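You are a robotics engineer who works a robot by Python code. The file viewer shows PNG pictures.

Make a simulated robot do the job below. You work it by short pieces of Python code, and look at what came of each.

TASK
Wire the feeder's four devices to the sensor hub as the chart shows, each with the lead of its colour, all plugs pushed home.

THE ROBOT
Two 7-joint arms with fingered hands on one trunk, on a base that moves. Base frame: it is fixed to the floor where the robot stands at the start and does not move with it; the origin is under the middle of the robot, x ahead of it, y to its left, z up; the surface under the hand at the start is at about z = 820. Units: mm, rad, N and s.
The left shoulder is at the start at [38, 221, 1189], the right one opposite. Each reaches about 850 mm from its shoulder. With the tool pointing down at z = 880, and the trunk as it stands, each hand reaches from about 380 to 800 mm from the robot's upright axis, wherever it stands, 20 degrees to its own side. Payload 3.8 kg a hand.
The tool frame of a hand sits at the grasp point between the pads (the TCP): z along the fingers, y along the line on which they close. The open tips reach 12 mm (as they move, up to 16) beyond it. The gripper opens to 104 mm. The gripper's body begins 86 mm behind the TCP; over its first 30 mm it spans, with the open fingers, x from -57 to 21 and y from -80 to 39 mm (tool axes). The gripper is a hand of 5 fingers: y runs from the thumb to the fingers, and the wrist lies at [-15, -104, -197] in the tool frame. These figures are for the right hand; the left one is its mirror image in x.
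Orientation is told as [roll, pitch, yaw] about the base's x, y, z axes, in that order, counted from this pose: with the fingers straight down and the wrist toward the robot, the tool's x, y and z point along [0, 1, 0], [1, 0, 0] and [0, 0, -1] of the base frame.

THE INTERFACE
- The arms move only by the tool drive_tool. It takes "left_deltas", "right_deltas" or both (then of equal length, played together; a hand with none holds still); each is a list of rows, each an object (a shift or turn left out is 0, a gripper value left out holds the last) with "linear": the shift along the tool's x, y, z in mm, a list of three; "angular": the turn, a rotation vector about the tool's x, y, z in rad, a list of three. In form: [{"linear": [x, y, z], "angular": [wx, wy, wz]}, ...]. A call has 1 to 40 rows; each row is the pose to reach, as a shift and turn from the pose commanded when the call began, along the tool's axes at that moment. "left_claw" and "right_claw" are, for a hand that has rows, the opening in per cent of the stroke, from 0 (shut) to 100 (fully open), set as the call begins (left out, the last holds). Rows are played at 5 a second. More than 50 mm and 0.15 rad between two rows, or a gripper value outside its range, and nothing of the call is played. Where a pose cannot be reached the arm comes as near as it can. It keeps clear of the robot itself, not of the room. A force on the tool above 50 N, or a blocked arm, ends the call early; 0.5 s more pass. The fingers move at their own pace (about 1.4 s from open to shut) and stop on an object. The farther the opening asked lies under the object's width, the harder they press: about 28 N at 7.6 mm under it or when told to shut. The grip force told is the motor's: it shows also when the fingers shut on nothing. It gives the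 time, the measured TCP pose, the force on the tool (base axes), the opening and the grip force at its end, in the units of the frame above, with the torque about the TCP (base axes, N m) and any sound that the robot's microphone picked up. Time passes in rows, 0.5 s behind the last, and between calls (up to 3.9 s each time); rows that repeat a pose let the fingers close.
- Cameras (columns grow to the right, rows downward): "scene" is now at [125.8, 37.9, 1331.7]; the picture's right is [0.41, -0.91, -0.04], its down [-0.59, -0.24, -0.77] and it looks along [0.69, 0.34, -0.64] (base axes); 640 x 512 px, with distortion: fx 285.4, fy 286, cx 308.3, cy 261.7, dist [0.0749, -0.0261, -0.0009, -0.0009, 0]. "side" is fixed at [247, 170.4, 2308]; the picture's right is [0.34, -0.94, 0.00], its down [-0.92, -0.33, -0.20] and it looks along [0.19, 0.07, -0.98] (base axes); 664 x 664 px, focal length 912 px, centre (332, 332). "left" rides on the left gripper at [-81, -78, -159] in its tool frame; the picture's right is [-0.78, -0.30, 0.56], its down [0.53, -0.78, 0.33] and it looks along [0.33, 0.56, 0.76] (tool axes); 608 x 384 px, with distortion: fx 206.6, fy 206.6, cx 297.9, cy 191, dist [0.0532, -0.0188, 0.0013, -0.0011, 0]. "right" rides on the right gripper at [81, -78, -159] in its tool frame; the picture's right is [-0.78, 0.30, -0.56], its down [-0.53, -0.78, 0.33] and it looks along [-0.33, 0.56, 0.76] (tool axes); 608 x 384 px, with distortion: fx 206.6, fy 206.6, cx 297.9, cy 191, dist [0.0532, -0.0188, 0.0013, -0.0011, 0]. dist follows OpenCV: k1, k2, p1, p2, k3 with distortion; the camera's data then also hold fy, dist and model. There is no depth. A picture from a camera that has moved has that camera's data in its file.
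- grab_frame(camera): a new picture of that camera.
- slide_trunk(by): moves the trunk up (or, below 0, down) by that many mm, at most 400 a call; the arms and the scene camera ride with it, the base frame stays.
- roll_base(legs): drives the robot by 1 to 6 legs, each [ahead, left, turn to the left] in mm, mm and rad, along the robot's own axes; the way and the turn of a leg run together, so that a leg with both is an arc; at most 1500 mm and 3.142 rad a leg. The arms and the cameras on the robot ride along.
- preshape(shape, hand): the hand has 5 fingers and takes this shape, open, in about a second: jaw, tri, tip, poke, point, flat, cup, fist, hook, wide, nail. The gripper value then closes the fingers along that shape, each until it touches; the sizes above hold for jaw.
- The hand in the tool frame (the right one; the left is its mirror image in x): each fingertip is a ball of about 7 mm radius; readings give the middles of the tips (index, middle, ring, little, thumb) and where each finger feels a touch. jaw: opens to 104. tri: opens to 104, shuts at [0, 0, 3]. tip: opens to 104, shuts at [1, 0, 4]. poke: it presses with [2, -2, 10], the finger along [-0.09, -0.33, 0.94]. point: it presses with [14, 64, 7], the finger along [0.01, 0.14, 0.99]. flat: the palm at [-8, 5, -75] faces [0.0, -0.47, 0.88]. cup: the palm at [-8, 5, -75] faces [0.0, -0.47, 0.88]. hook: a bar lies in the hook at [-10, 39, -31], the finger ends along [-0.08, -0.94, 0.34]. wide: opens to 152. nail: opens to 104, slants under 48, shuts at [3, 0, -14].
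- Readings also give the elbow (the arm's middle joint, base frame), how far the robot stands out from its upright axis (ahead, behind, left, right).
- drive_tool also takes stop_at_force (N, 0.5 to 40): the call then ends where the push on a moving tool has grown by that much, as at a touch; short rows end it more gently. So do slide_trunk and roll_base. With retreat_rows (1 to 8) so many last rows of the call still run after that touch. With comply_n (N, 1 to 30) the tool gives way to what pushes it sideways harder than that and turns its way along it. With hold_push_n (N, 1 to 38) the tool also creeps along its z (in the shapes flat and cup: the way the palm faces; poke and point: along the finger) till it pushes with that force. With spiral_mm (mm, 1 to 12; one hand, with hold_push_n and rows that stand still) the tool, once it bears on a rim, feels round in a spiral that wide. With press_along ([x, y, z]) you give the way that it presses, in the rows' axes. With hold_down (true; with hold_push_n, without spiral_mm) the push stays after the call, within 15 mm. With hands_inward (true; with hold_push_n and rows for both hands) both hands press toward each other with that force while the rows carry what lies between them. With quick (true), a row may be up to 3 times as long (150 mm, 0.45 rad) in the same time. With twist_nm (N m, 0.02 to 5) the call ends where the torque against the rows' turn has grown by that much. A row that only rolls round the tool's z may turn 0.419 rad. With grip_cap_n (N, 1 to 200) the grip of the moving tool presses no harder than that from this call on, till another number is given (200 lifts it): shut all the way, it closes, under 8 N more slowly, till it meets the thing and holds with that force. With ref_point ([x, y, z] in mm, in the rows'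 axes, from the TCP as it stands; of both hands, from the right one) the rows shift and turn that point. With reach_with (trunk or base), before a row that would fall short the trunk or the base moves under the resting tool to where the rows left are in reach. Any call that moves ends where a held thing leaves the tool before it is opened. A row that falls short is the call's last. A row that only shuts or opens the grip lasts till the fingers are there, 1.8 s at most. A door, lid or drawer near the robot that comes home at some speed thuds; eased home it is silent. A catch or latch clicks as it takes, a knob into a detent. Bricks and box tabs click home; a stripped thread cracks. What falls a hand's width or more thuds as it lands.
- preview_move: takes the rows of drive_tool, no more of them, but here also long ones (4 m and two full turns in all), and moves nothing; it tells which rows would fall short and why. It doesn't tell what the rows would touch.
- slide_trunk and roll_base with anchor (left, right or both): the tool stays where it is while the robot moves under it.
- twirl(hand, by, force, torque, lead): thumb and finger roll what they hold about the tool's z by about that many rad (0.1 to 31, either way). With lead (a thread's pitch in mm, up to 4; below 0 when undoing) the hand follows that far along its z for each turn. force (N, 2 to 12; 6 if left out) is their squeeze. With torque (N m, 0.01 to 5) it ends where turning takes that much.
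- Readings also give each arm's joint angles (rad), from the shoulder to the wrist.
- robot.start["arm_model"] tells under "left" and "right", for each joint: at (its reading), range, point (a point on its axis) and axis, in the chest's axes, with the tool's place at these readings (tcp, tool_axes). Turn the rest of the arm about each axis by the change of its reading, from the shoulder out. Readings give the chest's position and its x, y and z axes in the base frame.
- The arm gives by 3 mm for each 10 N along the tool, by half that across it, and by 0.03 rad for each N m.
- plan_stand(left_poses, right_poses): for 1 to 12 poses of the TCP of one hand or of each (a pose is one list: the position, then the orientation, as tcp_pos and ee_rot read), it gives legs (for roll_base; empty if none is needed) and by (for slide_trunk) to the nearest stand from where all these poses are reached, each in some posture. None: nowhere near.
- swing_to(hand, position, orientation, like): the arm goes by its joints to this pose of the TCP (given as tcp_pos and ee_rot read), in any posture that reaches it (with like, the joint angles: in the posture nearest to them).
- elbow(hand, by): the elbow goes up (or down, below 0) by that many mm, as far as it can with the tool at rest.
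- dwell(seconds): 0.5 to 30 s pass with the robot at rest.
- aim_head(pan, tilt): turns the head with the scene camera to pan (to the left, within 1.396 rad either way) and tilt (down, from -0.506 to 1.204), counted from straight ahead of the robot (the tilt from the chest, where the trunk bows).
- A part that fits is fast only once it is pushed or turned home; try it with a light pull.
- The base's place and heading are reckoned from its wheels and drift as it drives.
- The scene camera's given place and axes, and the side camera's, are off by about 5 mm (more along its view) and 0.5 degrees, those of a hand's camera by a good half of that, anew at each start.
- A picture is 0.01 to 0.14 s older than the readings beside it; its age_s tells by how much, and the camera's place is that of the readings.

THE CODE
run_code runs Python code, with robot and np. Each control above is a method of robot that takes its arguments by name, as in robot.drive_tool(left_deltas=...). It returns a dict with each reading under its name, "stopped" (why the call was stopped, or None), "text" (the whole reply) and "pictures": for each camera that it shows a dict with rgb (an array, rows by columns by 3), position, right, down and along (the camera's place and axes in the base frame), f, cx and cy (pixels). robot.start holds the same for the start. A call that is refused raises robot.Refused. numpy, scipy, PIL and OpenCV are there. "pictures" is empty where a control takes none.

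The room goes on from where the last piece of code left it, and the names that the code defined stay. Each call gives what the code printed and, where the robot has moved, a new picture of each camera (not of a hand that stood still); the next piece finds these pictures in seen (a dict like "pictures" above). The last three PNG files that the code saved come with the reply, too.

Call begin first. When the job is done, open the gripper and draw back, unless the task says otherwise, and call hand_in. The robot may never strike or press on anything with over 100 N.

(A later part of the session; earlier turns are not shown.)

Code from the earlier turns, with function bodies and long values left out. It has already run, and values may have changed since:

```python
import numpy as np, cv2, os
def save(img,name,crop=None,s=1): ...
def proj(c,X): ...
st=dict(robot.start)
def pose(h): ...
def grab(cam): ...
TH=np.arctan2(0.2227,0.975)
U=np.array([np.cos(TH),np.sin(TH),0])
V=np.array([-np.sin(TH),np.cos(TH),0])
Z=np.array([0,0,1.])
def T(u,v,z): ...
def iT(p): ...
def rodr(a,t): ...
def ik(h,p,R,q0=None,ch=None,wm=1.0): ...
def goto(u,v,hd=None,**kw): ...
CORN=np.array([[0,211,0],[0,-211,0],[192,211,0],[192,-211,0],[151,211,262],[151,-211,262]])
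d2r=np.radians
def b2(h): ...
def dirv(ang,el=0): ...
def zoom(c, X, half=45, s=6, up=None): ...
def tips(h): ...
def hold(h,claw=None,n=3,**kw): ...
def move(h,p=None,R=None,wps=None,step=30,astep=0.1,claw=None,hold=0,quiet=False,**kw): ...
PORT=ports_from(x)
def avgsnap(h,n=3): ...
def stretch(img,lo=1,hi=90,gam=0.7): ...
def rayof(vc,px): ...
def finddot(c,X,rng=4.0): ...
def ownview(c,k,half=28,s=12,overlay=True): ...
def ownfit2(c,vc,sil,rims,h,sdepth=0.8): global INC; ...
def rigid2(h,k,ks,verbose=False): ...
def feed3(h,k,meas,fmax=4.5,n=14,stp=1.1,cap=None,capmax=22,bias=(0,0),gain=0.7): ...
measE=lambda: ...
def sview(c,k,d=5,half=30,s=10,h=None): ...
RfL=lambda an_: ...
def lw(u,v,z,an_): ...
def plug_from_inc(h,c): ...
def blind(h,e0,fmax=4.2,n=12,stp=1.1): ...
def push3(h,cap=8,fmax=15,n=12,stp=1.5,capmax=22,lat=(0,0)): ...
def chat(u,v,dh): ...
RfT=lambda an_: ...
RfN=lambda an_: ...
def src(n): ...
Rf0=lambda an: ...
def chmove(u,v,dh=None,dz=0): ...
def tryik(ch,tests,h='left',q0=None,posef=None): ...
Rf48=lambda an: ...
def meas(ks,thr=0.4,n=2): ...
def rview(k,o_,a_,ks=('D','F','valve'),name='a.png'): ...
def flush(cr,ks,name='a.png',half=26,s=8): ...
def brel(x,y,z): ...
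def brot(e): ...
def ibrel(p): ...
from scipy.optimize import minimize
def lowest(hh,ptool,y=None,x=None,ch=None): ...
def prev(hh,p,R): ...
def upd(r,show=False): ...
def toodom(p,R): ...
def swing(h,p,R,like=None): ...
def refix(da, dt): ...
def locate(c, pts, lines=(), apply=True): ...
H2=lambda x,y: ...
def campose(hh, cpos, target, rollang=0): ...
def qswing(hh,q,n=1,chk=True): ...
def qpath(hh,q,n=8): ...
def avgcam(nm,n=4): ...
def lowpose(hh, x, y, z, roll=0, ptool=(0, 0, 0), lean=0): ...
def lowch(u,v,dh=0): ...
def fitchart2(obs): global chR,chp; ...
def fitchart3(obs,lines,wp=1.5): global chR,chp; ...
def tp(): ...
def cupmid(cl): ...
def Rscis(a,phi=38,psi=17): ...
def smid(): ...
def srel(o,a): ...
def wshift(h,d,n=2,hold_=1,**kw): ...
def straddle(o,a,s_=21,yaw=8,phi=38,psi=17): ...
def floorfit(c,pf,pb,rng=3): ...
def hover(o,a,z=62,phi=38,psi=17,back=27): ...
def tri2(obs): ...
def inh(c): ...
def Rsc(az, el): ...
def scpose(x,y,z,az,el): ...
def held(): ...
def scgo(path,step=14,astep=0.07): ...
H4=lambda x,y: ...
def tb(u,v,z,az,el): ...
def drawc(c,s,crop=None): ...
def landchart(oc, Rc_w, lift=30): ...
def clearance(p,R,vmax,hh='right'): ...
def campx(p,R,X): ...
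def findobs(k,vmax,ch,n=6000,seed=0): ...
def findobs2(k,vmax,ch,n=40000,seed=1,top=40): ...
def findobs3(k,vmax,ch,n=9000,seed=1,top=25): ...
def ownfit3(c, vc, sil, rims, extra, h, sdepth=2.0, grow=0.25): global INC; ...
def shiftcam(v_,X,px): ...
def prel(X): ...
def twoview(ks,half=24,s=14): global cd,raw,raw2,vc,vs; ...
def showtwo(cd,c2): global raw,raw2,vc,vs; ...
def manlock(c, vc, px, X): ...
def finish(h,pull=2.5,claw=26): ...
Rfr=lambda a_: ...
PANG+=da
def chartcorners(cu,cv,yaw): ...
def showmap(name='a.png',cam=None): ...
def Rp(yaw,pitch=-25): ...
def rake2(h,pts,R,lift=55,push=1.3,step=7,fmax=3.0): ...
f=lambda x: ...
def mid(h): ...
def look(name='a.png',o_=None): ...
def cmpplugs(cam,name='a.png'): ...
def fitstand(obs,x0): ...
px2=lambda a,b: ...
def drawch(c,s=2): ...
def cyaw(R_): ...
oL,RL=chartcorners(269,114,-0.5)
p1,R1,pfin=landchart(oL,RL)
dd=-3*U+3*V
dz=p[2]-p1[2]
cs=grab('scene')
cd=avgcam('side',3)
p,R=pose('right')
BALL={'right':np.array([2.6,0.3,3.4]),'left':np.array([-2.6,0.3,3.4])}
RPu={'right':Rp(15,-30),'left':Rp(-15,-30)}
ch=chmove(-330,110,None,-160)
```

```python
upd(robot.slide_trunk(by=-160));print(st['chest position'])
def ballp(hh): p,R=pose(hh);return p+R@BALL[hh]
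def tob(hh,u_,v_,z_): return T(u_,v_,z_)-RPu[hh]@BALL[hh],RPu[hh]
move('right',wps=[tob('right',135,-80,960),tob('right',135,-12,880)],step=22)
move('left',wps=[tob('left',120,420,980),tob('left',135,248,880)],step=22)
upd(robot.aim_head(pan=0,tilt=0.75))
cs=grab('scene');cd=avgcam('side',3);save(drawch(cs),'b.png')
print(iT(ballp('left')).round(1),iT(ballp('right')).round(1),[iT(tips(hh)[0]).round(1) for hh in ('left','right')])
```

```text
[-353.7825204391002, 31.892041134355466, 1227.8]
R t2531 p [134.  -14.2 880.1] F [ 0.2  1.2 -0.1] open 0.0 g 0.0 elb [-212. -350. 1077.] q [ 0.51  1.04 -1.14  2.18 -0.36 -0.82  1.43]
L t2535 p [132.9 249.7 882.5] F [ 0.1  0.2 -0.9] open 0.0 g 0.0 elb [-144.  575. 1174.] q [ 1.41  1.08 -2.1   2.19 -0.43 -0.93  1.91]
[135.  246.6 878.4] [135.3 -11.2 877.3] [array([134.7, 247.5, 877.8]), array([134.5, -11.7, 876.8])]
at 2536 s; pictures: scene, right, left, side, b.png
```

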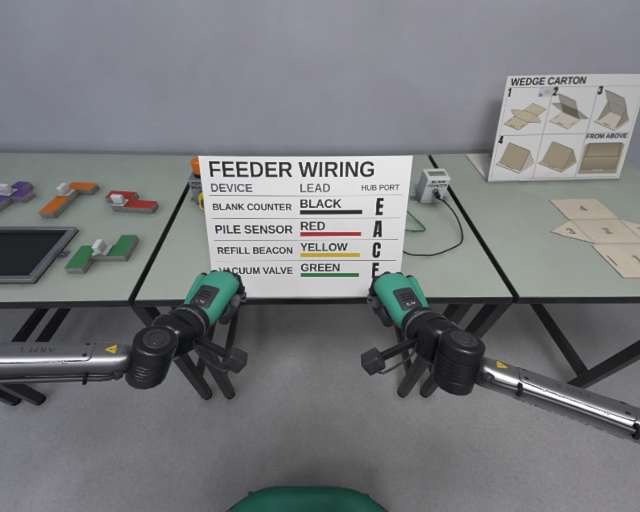

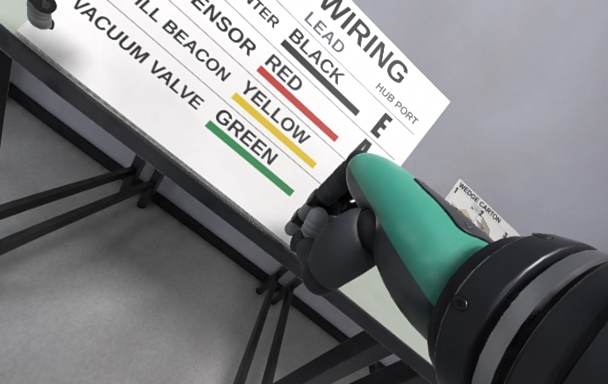

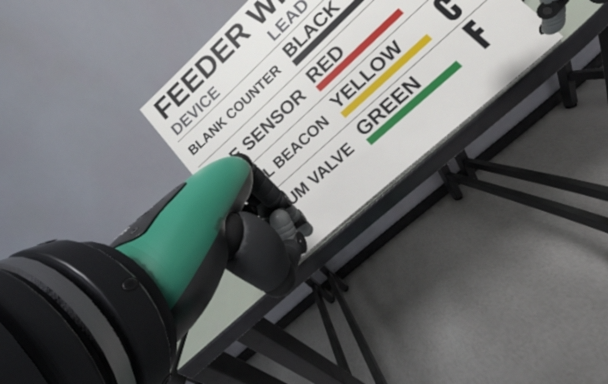

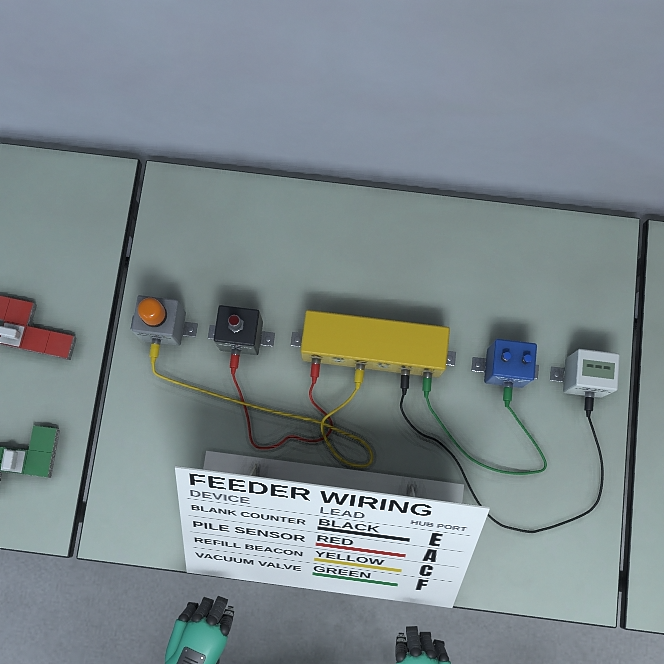

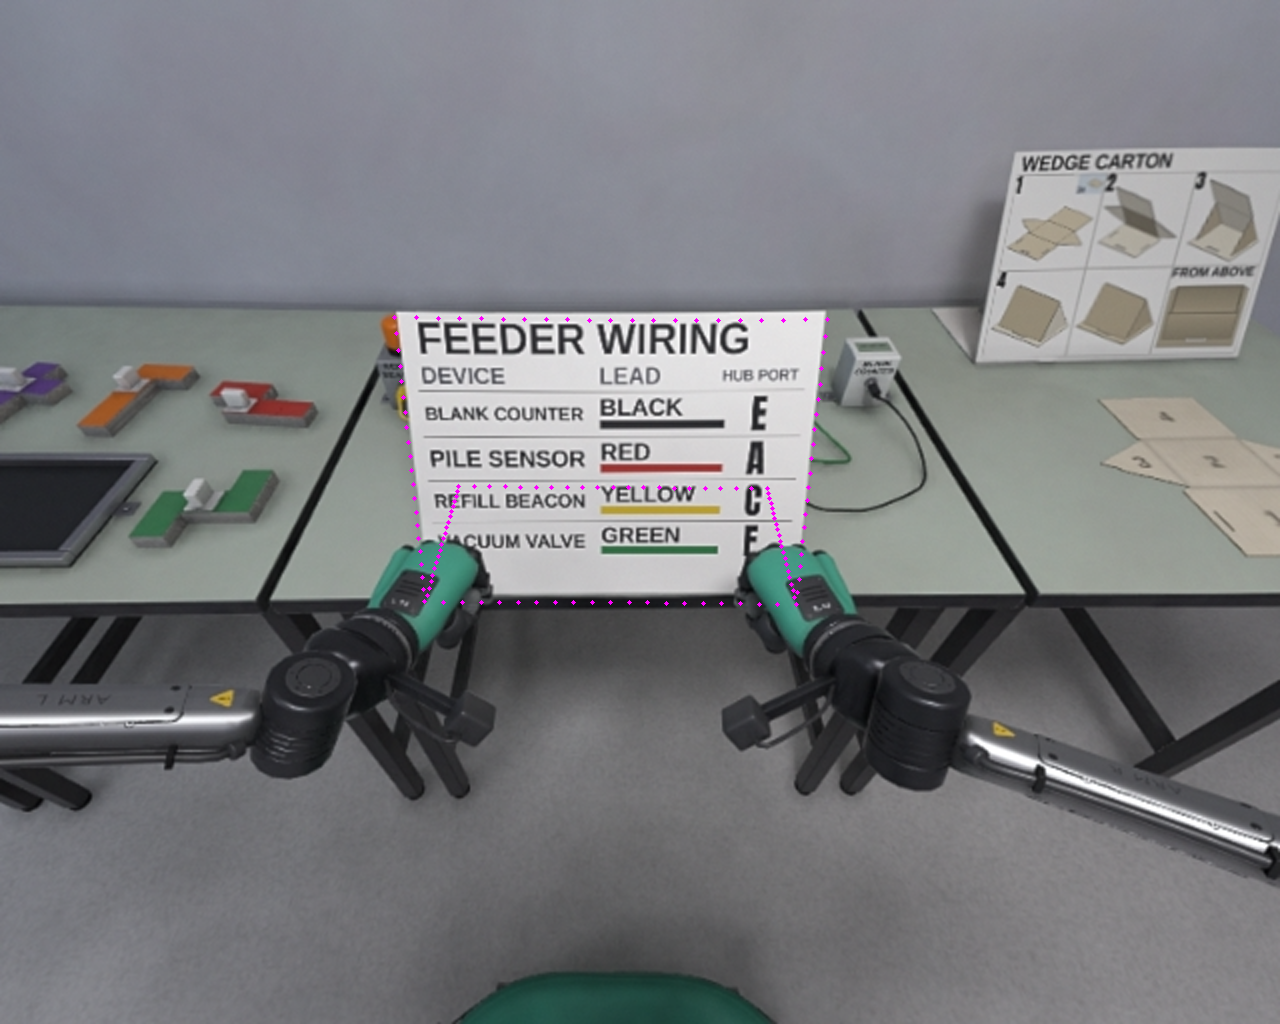

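```python
def both(L,Rr_,n,hold_=1,**kw):
    a={}
    for hh,tg in (('left',L),('right',Rr_)):
        d=T(*tg)-ballp(hh);R=pose(hh)[1]
        rows=[dict(linear=(R.T@d*(i+1)/n).tolist()) for i in range(n)];a[hh+'_deltas']=rows+[rows[-1]]*hold_
    r=upd(robot.drive_tool(**a,**kw))
    for l in r['text'].split('\n'):
        if 'heard' in l or 'out of reach' in l: print('  !',l)
    for hh in ('left','right'): print(hh,iT(ballp(hh)).round(1),'F',iT(st[hh+'_mean force'] if hh+'_mean force' in r else st[hh+'_wrist_force']).round(1))
    return r
def chartfit(cd,x0):
    # fit the white panel's outline in the overhead picture
    g=cv2.GaussianBlur(cd['rgb'].astype(np.float32).min(2),(0,0),0.6)
    def pts(x):
        o_=T(x[0],x[1],820);R_=rodr(Z,TH+x[2]/200);C=np.array([o_+R_@c_ for c_ in CORN]);out=[]
        ctr=proj(cd,C[[0,1,4,5]].mean(0))
        for a_,b_ in [(4,5),(0,4),(1,5),(0,1)]:
            P_=proj(cd,C[a_]+np.linspace(0.04,0.96,30)[:,None]*(C[b_]-C[a_]));t_=P_[-1]-P_[0];n_=np.array([-t_[1],t_[0]])/np.linalg.norm(t_)
            if n_@(ctr-P_[15])<0:n_=-n_
            out.append((P_+n_*1.2,P_-n_*1.2))
        return out
    from scipy.ndimage import map_coordinates
    sc=lambda x:-sum((map_coordinates(g,a_[:,::-1].T,order=1,mode='nearest')-map_coordinates(g,b_[:,::-1].T,order=1,mode='nearest')).clip(-30,90).mean() for a_,b_ in pts(x))
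    cand=[np.array([x0[0]+i,x0[1]+j,d2r(x0[2]+k_)*200]) for i in range(-24,25,3) for j in range(-18,19,3) for k_ in np.arange(-4,4.1,1)]
    cand.sort(key=sc)
    b=min([minimize(sc,x,method='Nelder-Mead',options=dict(initial_simplex=np.vstack([x,x+1.5*np.eye(3)]))) for x in cand[:4]],key=lambda r:r.fun)
    x=b.x;o_=T(x[0],x[1],820);R_=rodr(Z,TH+x[2]/200)
    print('front mid',x[:2].round(1),'yaw %.1f'%np.degrees(x[2]/200),'centre',iT(o_+R_@[96,0,0]).round(1)[:2],'score %.0f'%-b.fun)
    return o_,R_,(x[0],x[1],np.degrees(x[2]/200))
oC,RC,xC=chartfit(cd,(172,118,0))
both((160,248,843),(160,-12,843),5)
r=both((205,243,843),(208,-17,843),12,2,stop_at_force=4)
cd=avgcam('side',3);oC,RC,xC=chartfit(cd,(xC[0]+18,xC[1]-3,xC[2]));Xc=np.array([oC+RC@c_ for c_ in CORN]);save(drawch(cd)[600:1328,200:1328],'a.png')
```

```text
front mid [171.8 119.1] yaw -0.4 centre [267.8 118.4] score 288
left [159.1 250.  842.4] F [-0.   0.3 -0.6]
right [160.3 -13.2 842.4] F [-0.5  0.1  0.2]
left [205.6 241.7 845. ] F [0.  0.2 0. ]
right [208.3 -16.3 844.6] F [-0.4  0.3  0.2]
front mid [196.5 117.2] yaw -0.9 centre [292.5 115.7] score 228
at 2541 s; pictures: scene, right, left, side, a.png
```

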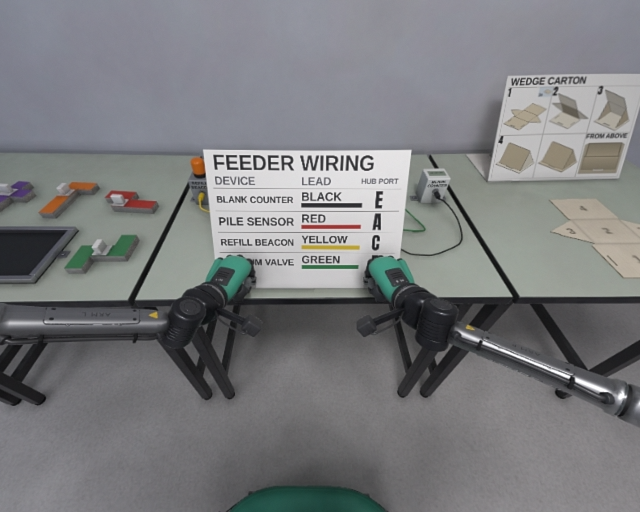

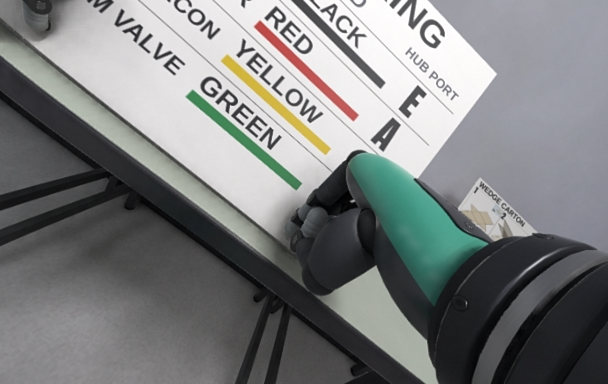

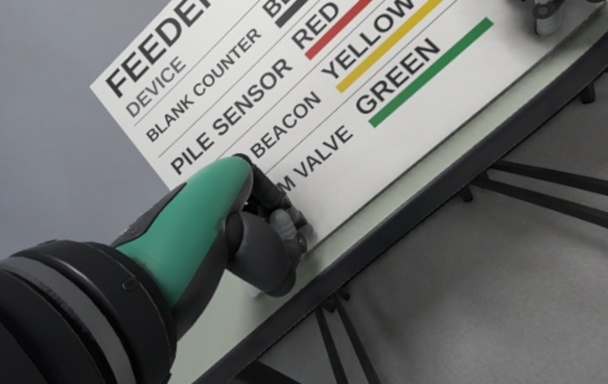

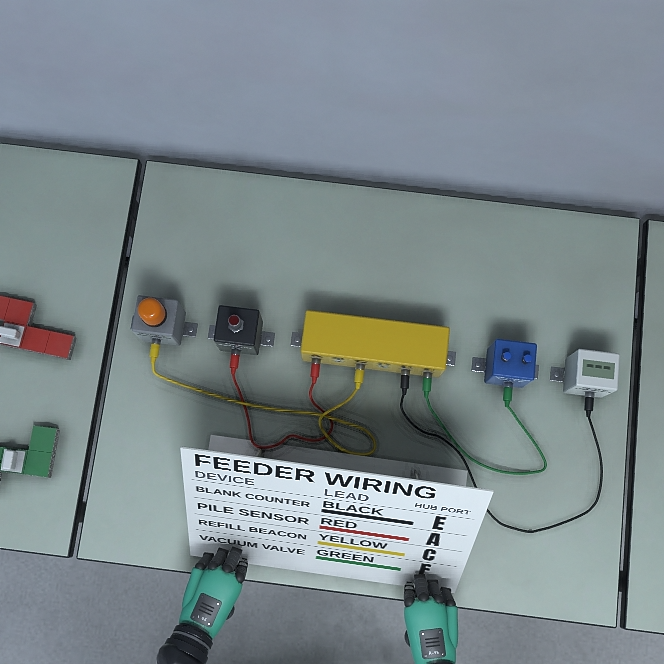

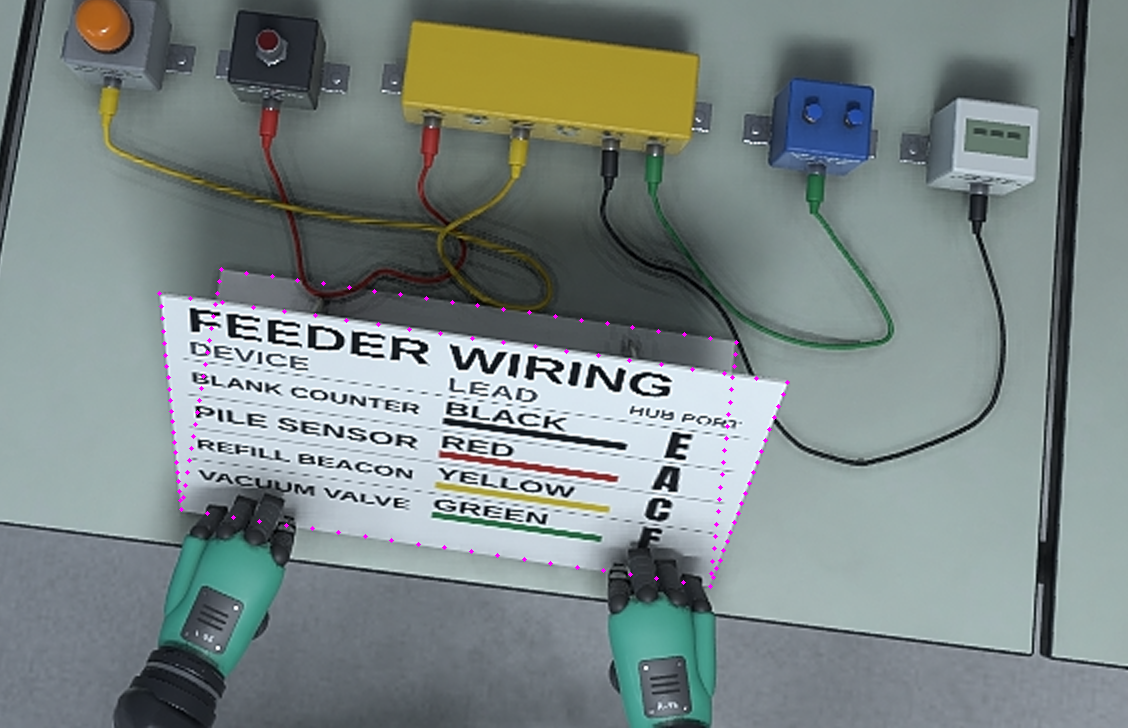

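```python
r=both((223,232,843),(244,-26,843),12,2,stop_at_force=4)
cd=avgcam('side',3);oC,RC,xC=chartfit(cd,(xC[0]+27,xC[1]-8,xC[2]+4));Xc=np.array([oC+RC@c_ for c_ in CORN]);save(drawch(cd)[600:1328,200:1328],'a.png')
```

```text
left [223.  231.6 842.3] F [ 0.2  0.4 -0.5]
right [243.7 -26.  843.4] F [-1. -0.  1.]
front mid [224.2 109.6] yaw 2.8 centre [320.1 114.2] score 229
at 2544 s; pictures: scene, right, left, side, a.png
```

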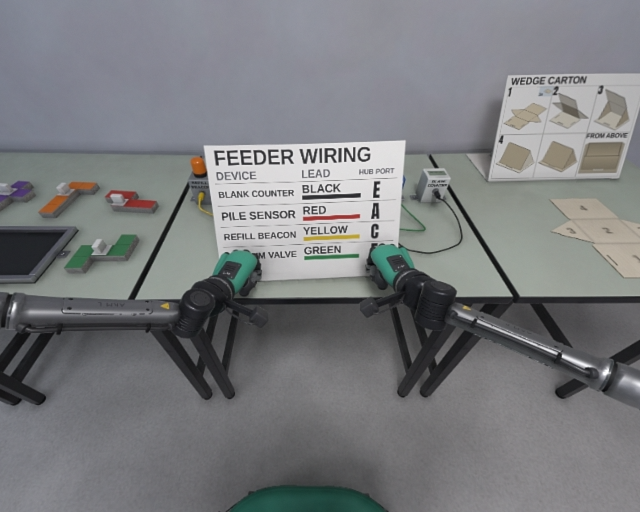

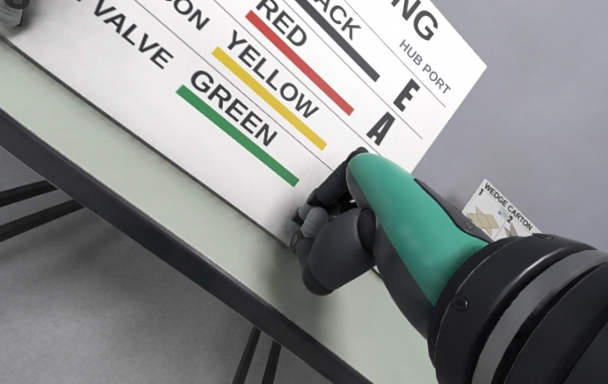

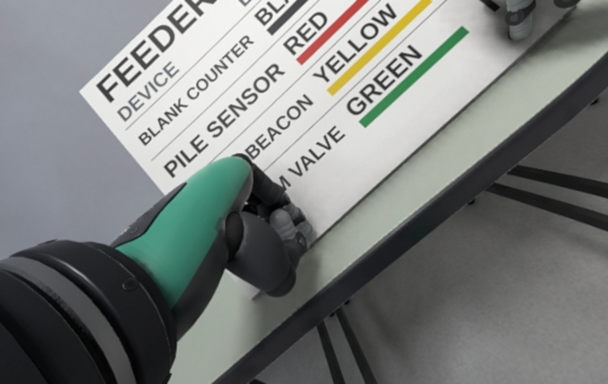

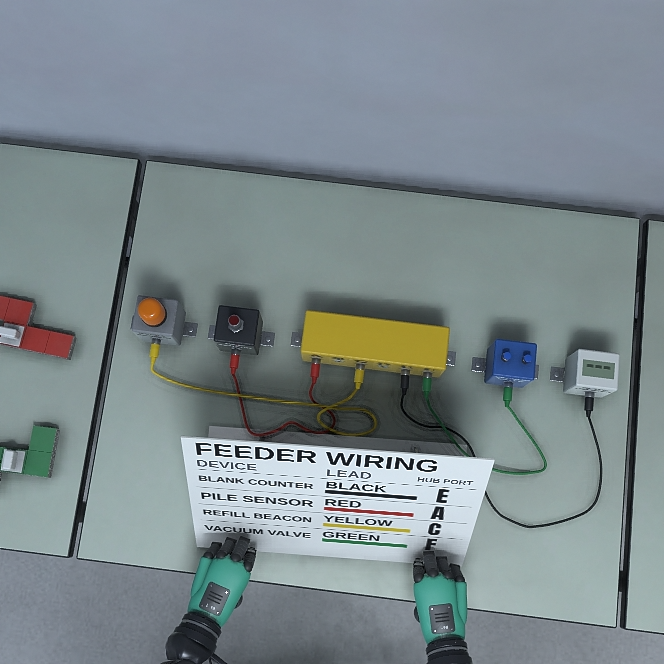

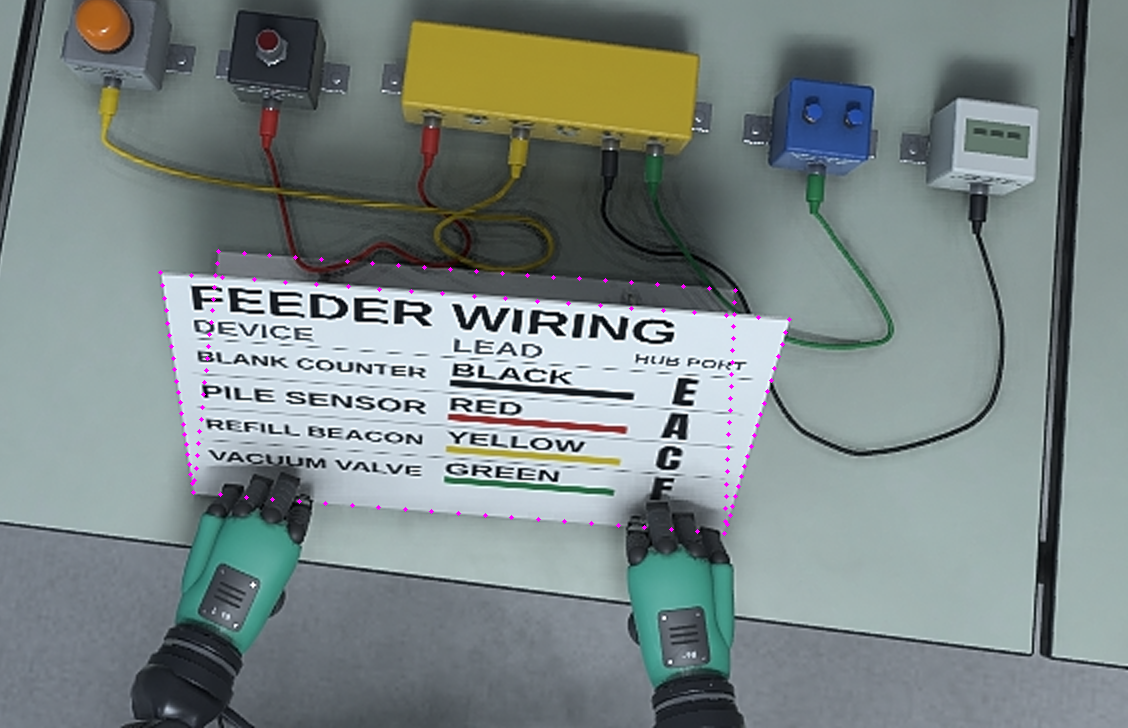

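```python
r=both((243,220,843),(281,-36,843),13,2,stop_at_force=4)
cd=avgcam('side',3);oC,RC,xC=chartfit(cd,(xC[0]+27,xC[1]-9,xC[2]+4));Xc=np.array([oC+RC@c_ for c_ in CORN]);save(drawch(cd)[600:1328,200:1328],'a.png')
oO,RO_=chartcorners(370,111,19.6)
for nm,P_ in dict(front=[0,0,0],centre=[96,0,0],rear=[192,0,0],panel=[75,0,131],top=[151,0,262]).items(): print(nm,round(np.linalg.norm(oC+RC@P_-oO-RO_@P_),1))
print([k_ for k_ in robot.start.keys()][:60])
```

```text
left [243.  221.2 842.5] F [-0.4 -0.   0.2]
right [282.2 -36.1 843.9] F [-0.6 -0.5  0.7]
front mid [250.5 100.3] yaw 7.1 centre [345.8 112.1] score 241
front 36.2
centre 24.3
rear 27.4
panel 25.9
top 23.9
['stopped', 'text', 'clock', 'left_tcp_pos', 'left_ee_rot', 'left_wrist_force', 'left_moment', 'left_opening', 'left_gripper_force', 'left_shape', 'left_fingertips', 'left_joint angles', 'left_elbow', 'right_tcp_pos', 'right_ee_rot', 'right_wrist_force', 'right_moment', 'right_opening', 'right_gripper_force', 'right_shape', 'right_fingertips', 'right_joint angles', 'right_elbow', 'trunk travel left (down, up)', 'robot x, y, heading', 'stands out', 'chest position', 'chest axes', 'head pan, tilt', 'pictures', 'arm_model']
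at 2548 s; pictures: scene, right, left, side, a.png
```

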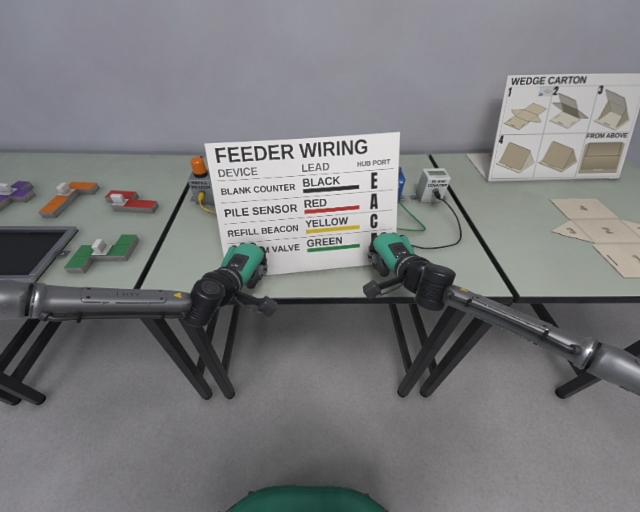

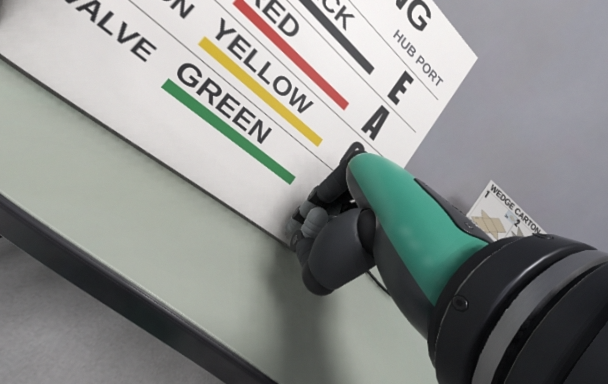

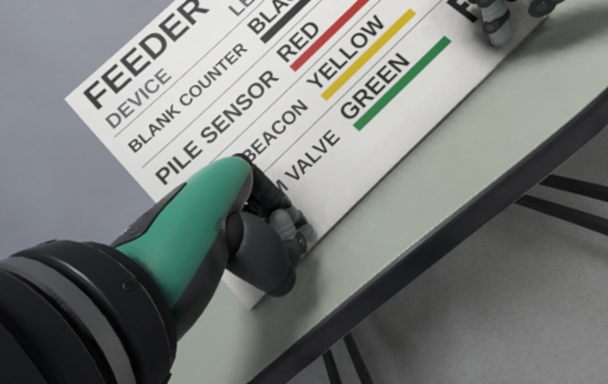

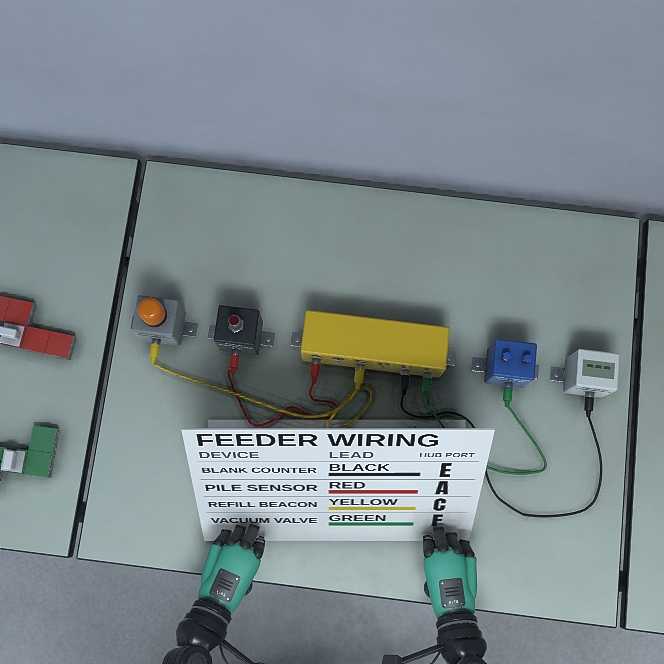

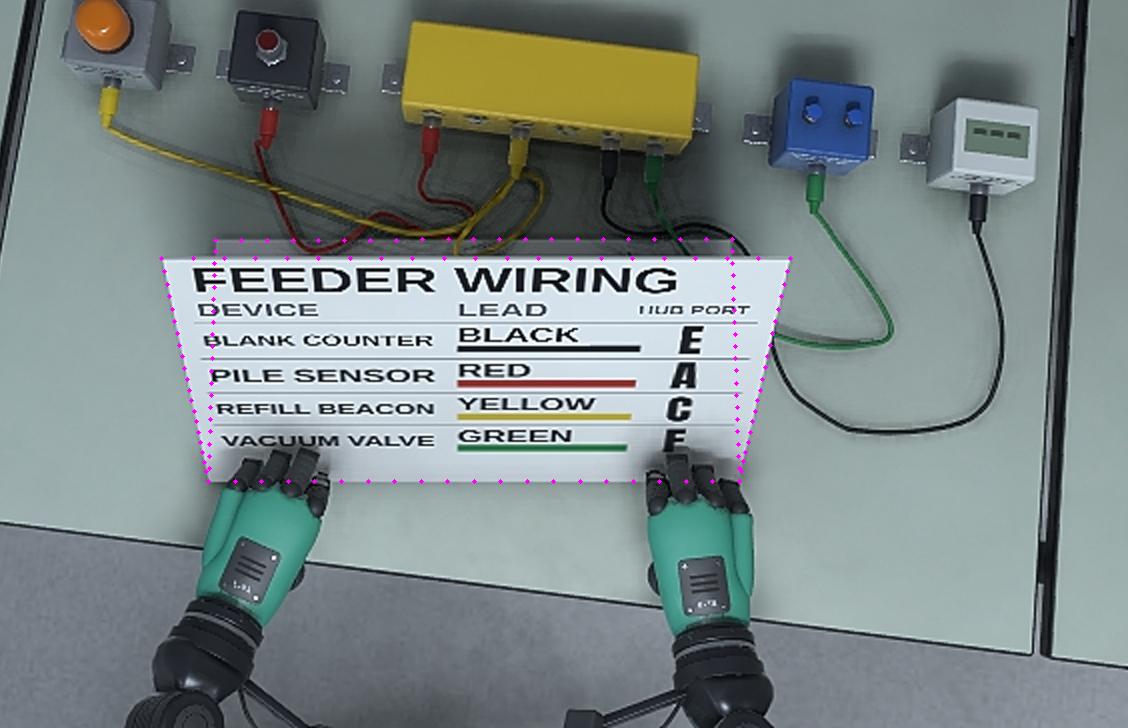

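```python
r=both((200,225,862),(235,-38,862),6,1)
r=both((150,260,930),(160,-60,930),6,1)
s0=robot.start['pictures']['side']
print(s0['position'],cd['position'])
oO,RO_,xO=chartfit(s0,(279,79.5,19.6))
cd=avgcam('side',6);oC,RC,xC=chartfit(cd,xC)
for nm,P_ in dict(front=[0,0,0],centre=[96,0,0],rear=[192,0,0],panel=[75,0,131],top=[151,0,262]).items(): print(nm,round(np.linalg.norm(oC+RC@P_-oO-RO_@P_),1))
Xc=np.array([oO+RO_@c_ for c_ in CORN]);save(np.vstack([drawch(s0)[500:1328],drawch(cd)[500:1328]]),'b.png')
cmpplugs(cd)
```

```text
left [199.9 225.  863.3] F [ 0.   0.  -0.4]
right [234.4 -38.4 860.8] F [-0.2  0.1  0. ]
left [150.7 259.8 929.3] F [-0.5 -0.5 -0.2]
right [160.  -60.5 928.8] F [0.4 0.3 0. ]
[ 247.   170.4 2308. ] [ 247.   170.4 2308. ]
front mid [280.1  79. ] yaw 19.9 centre [370.3 111.7] score 246
front mid [250.3 100.3] yaw 7.1 centre [345.6 112.1] score 268
front 36.6
centre 24.7
rear 28.4
panel 26.3
top 24.7
at 2551 s; pictures: scene, right, left, side, b.png, a.png
```

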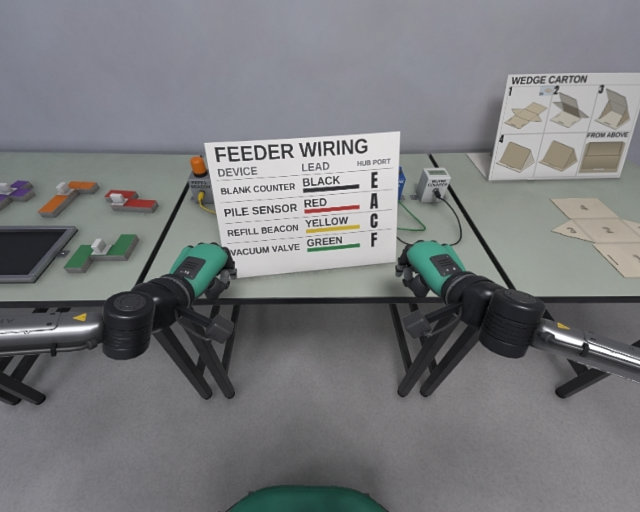

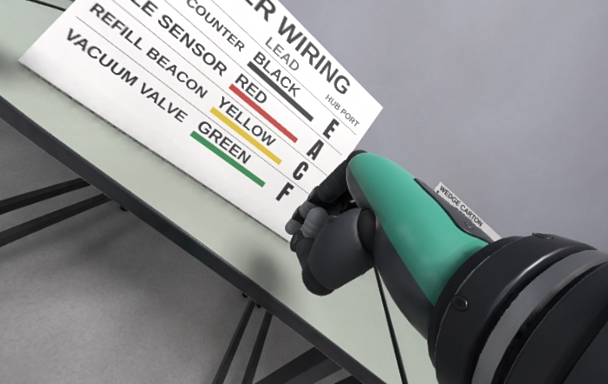

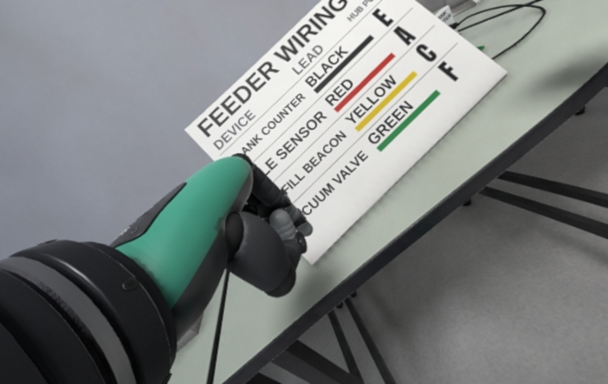

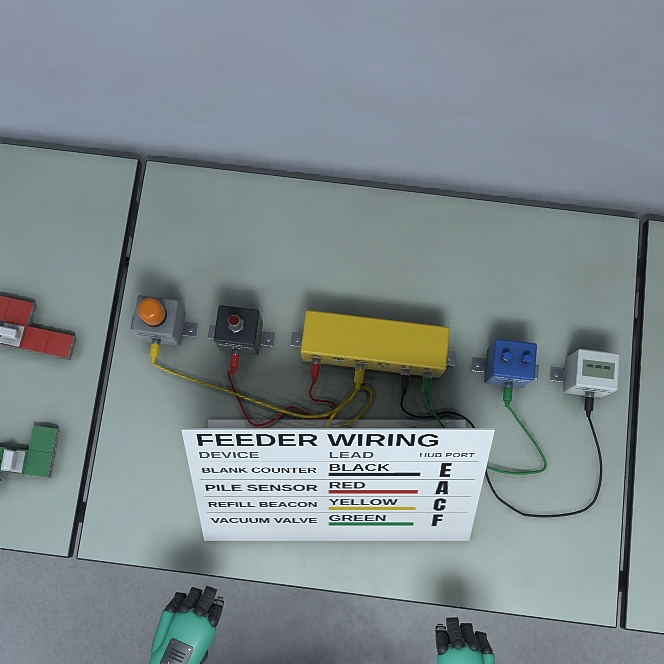

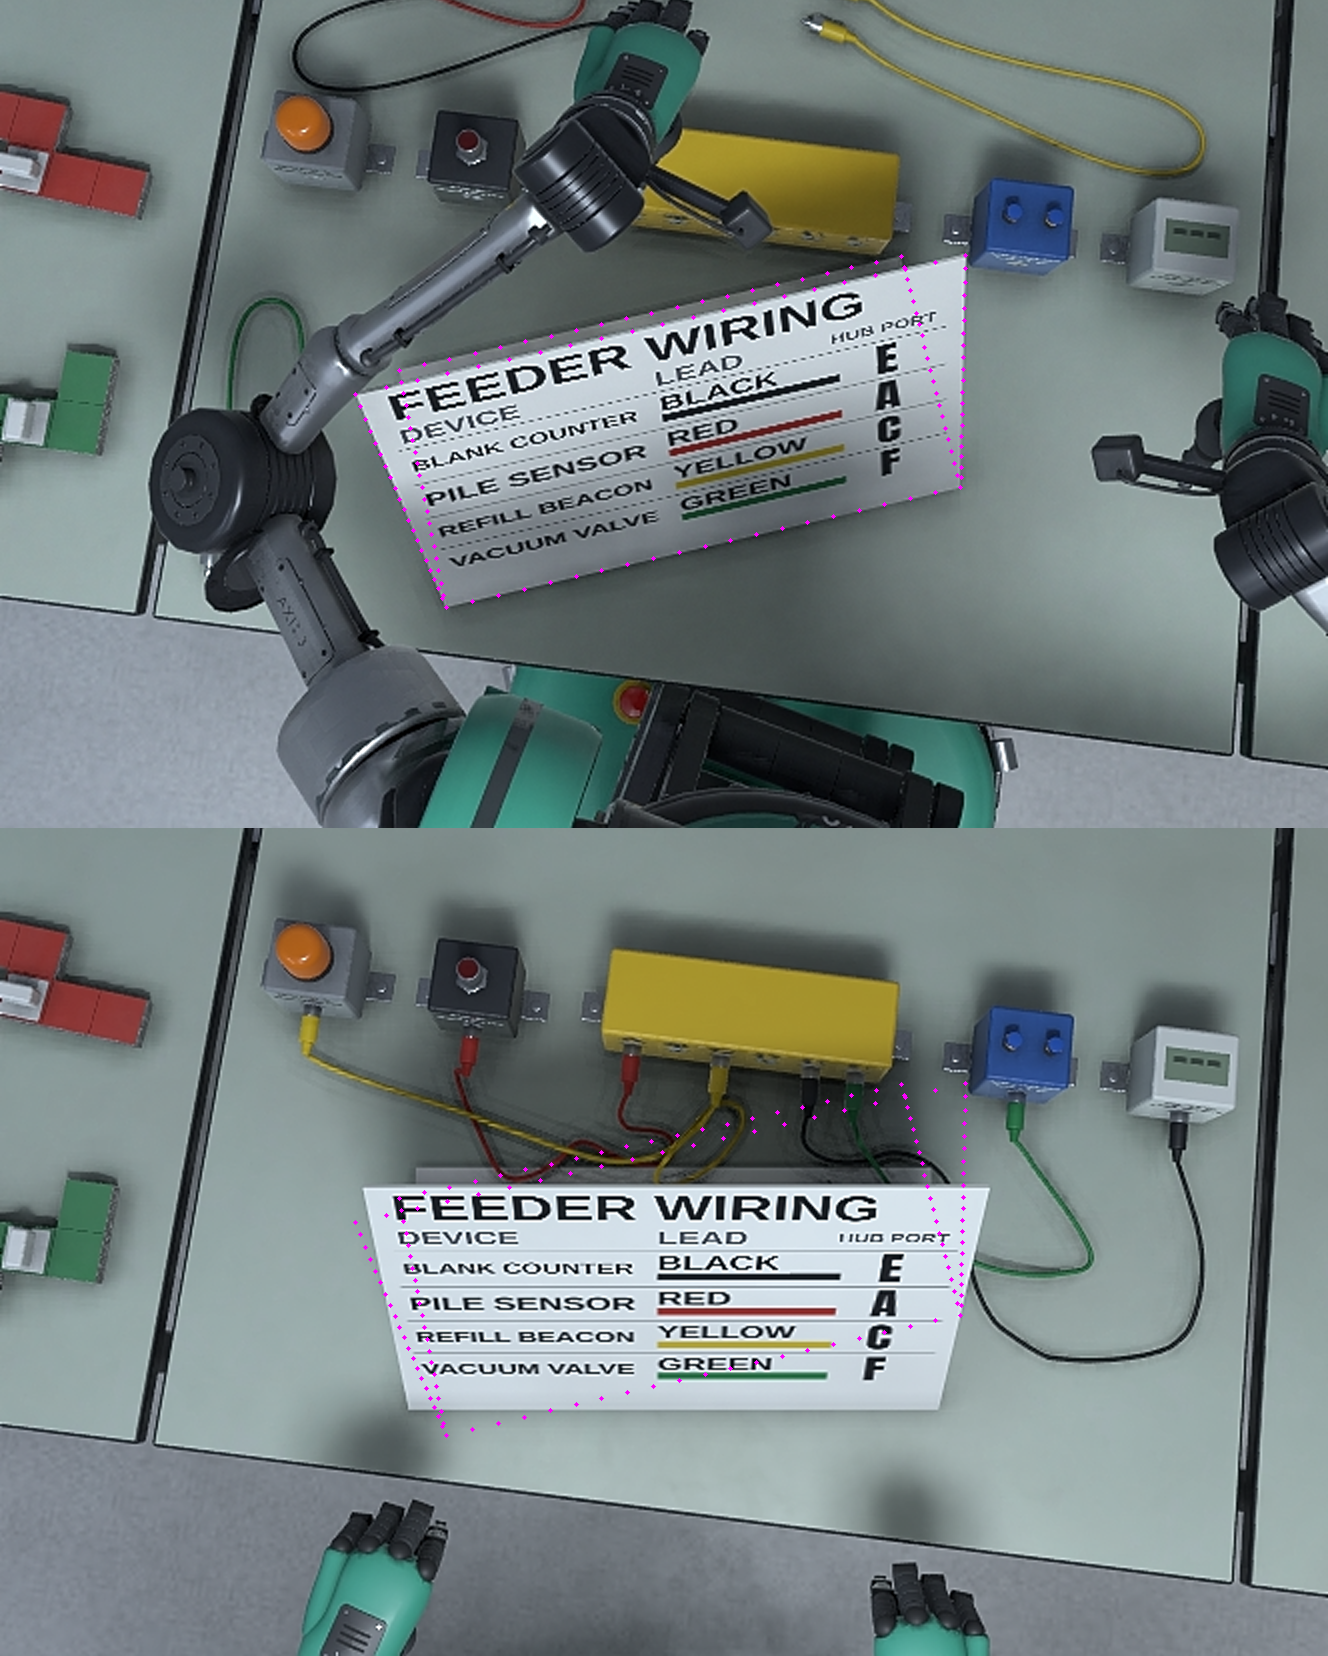

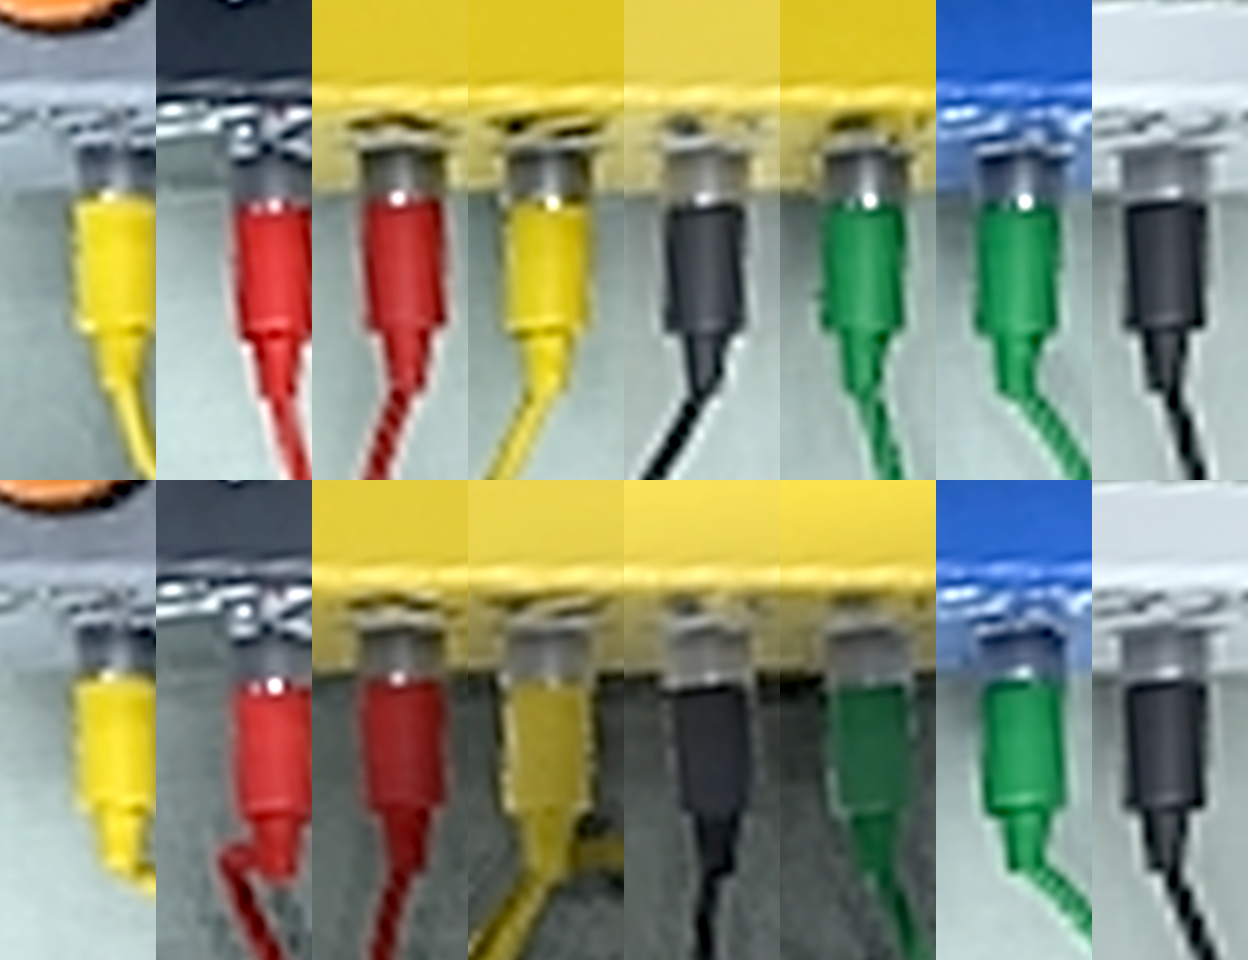

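```python
h='left'
move('left',wps=[(T(130,420,980),Rp(-5,-30))],step=25,quiet=True)
move('right',wps=[(T(130,-180,1000),Rp(5,-25))],step=25,quiet=True)
goto(-200,300)
best=None
for yaw in (-10,-30,-50):
  for pit in (-20,-35,-50):
    R_=Rp(yaw,pit)
    for tp in [(470,420,930),(450,430,920),(480,400,960)]:
        p_=T(*tp);cam=iT(p_+R_@[-81,-78,-159]);q,e1,e2,m=ik('left',p_,R_)
        print(yaw,pit,tp,'cam',cam.round(),'d',round(np.linalg.norm(cam-[490,305,865])),round(e1,1),round(m,2))
```

```text
> stops so far: 1
base [-207.03  296.87    0.  ] 0.23015857082877683
-10 -20 (470, 420, 930) cam [ 330.  362. 1053.] d 253 0.0 1.02
-10 -20 (450, 430, 920) cam [ 310.  372. 1043.] d 262 0.0 0.99
-10 -20 (480, 400, 960) cam [ 340.  342. 1083.] d 267 0.0 0.99
-10 -35 (470, 420, 930) cam [ 303.  367. 1016.] d 248 0.0 1.03
-10 -35 (450, 430, 920) cam [ 283.  377. 1006.] d 260 0.0 0.95
-10 -35 (480, 400, 960) cam [ 313.  347. 1046.] d 256 0.0 1.02
-10 -50 (470, 420, 930) cam [287. 370. 972.] d 239 0.0 0.89
-10 -50 (450, 430, 920) cam [267. 380. 962.] d 255 0.0 0.9
-10 -50 (480, 400, 960) cam [ 297.  350. 1002.] d 242 0.0 1.03
-30 -20 (470, 420, 930) cam [ 319.  414. 1053.] d 276 0.0 1.06
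-30 -20 (450, 430, 920) cam [ 299.  424. 1043.] d 287 0.0 1.13
-30 -20 (480, 400, 960) cam [ 329.  394. 1083.] d 285 0.0 1.0
-30 -35 (470, 420, 930) cam [ 295.  427. 1016.] d 275 0.0 1.13
-30 -35 (450, 430, 920) cam [ 275.  437. 1006.] d 289 0.0 1.09
-30 -35 (480, 400, 960) cam [ 305.  407. 1046.] d 278 0.0 1.08
-30 -50 (470, 420, 930) cam [281. 436. 972.] d 269 0.0 0.1
-30 -50 (450, 430, 920) cam [261. 446. 962.] d 286 0.0 0.13
-30 -50 (480, 400, 960) cam [ 291.  416. 1002.] d 266 0.0 0.32
-50 -20 (470, 420, 930) cam [ 326.  466. 1053.] d 297 0.0 0.84
-50 -20 (450, 430, 920) cam [ 306.  476. 1043.] d 308 0.0 0.82
-50 -20 (480, 400, 960) cam [ 336.  446. 1083.] d 302 0.0 0.79
-50 -35 (470, 420, 930) cam [ 308.  487. 1016.] d 298 0.0 0.98
-50 -35 (450, 430, 920) cam [ 288.  497. 1006.] d 312 0.0 1.08
-50 -35 (480, 400, 960) cam [ 318.  467. 1046.] d 297 0.0 0.99
-50 -50 (470, 420, 930) cam [297. 500. 972.] d 294 38.1 0.0
-50 -50 (450, 430, 920) cam [277. 510. 962.] d 311 36.1 0.0
-50 -50 (480, 400, 960) cam [ 307.  480. 1002.] d 288 35.4 0.0
at 2557 s; pictures: scene, right, left, side
```

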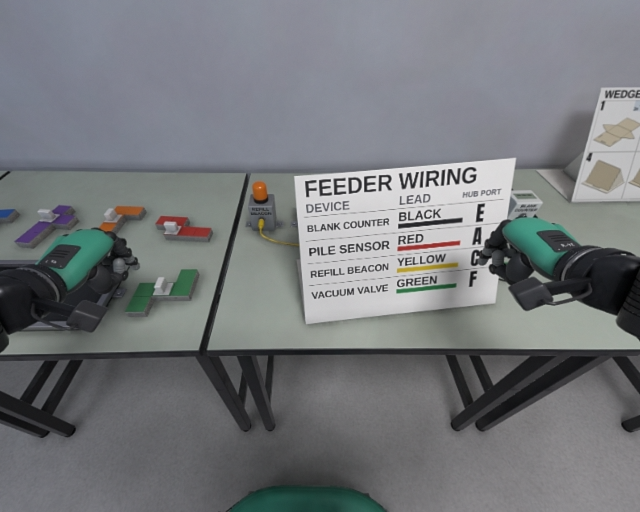

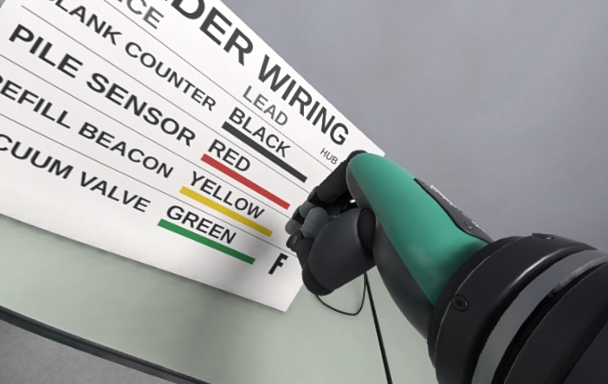

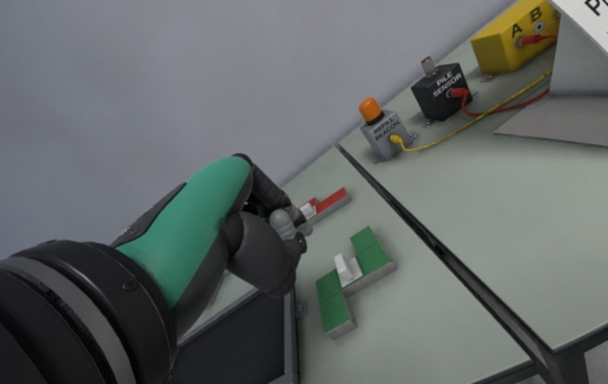

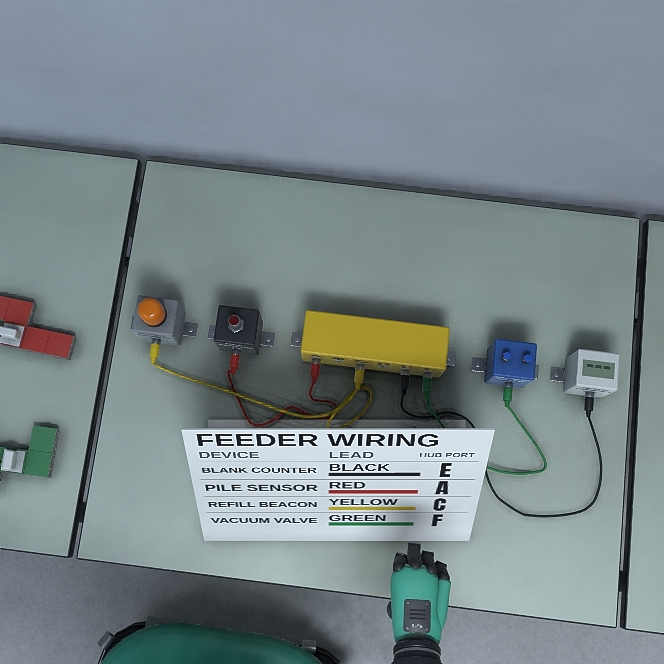

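```python
p,R=pose('right');move('right',p-U*40-V*60+Z*20,R,step=20,quiet=True)
move('left',wps=[(T(340,520,980),Rp(-20,-30)),(T(440,440,945),Rp(-30,-30))],step=20,hold=2,stop_at_force=3)
c=avgsnap('left',4)
ims=[]
for kk in ('beacon','pile','A'):
    vr=zoom(c,PORT[kk]-dirv(PANG)*30,55,4);ims.append(stretch(vr['rgb'],0.5,99,0.7))
vr=zoom(c,T(450,220,850),165,4)
save(np.vstack([np.hstack(ims),stretch(vr['rgb'],0.5,99,0.7)[330:990]]),'a.png')
```

```text
L t2569 p [439.1 437.1 944.5] F [ 0.5 -0.3 -0.4] open 0.0 g 0.2 elb [  31.  722. 1190.] q [ 1.51  0.84 -1.87  1.52  0.04 -0.17  1.53]
at 2569 s; pictures: scene, right, left, side, a.png
```

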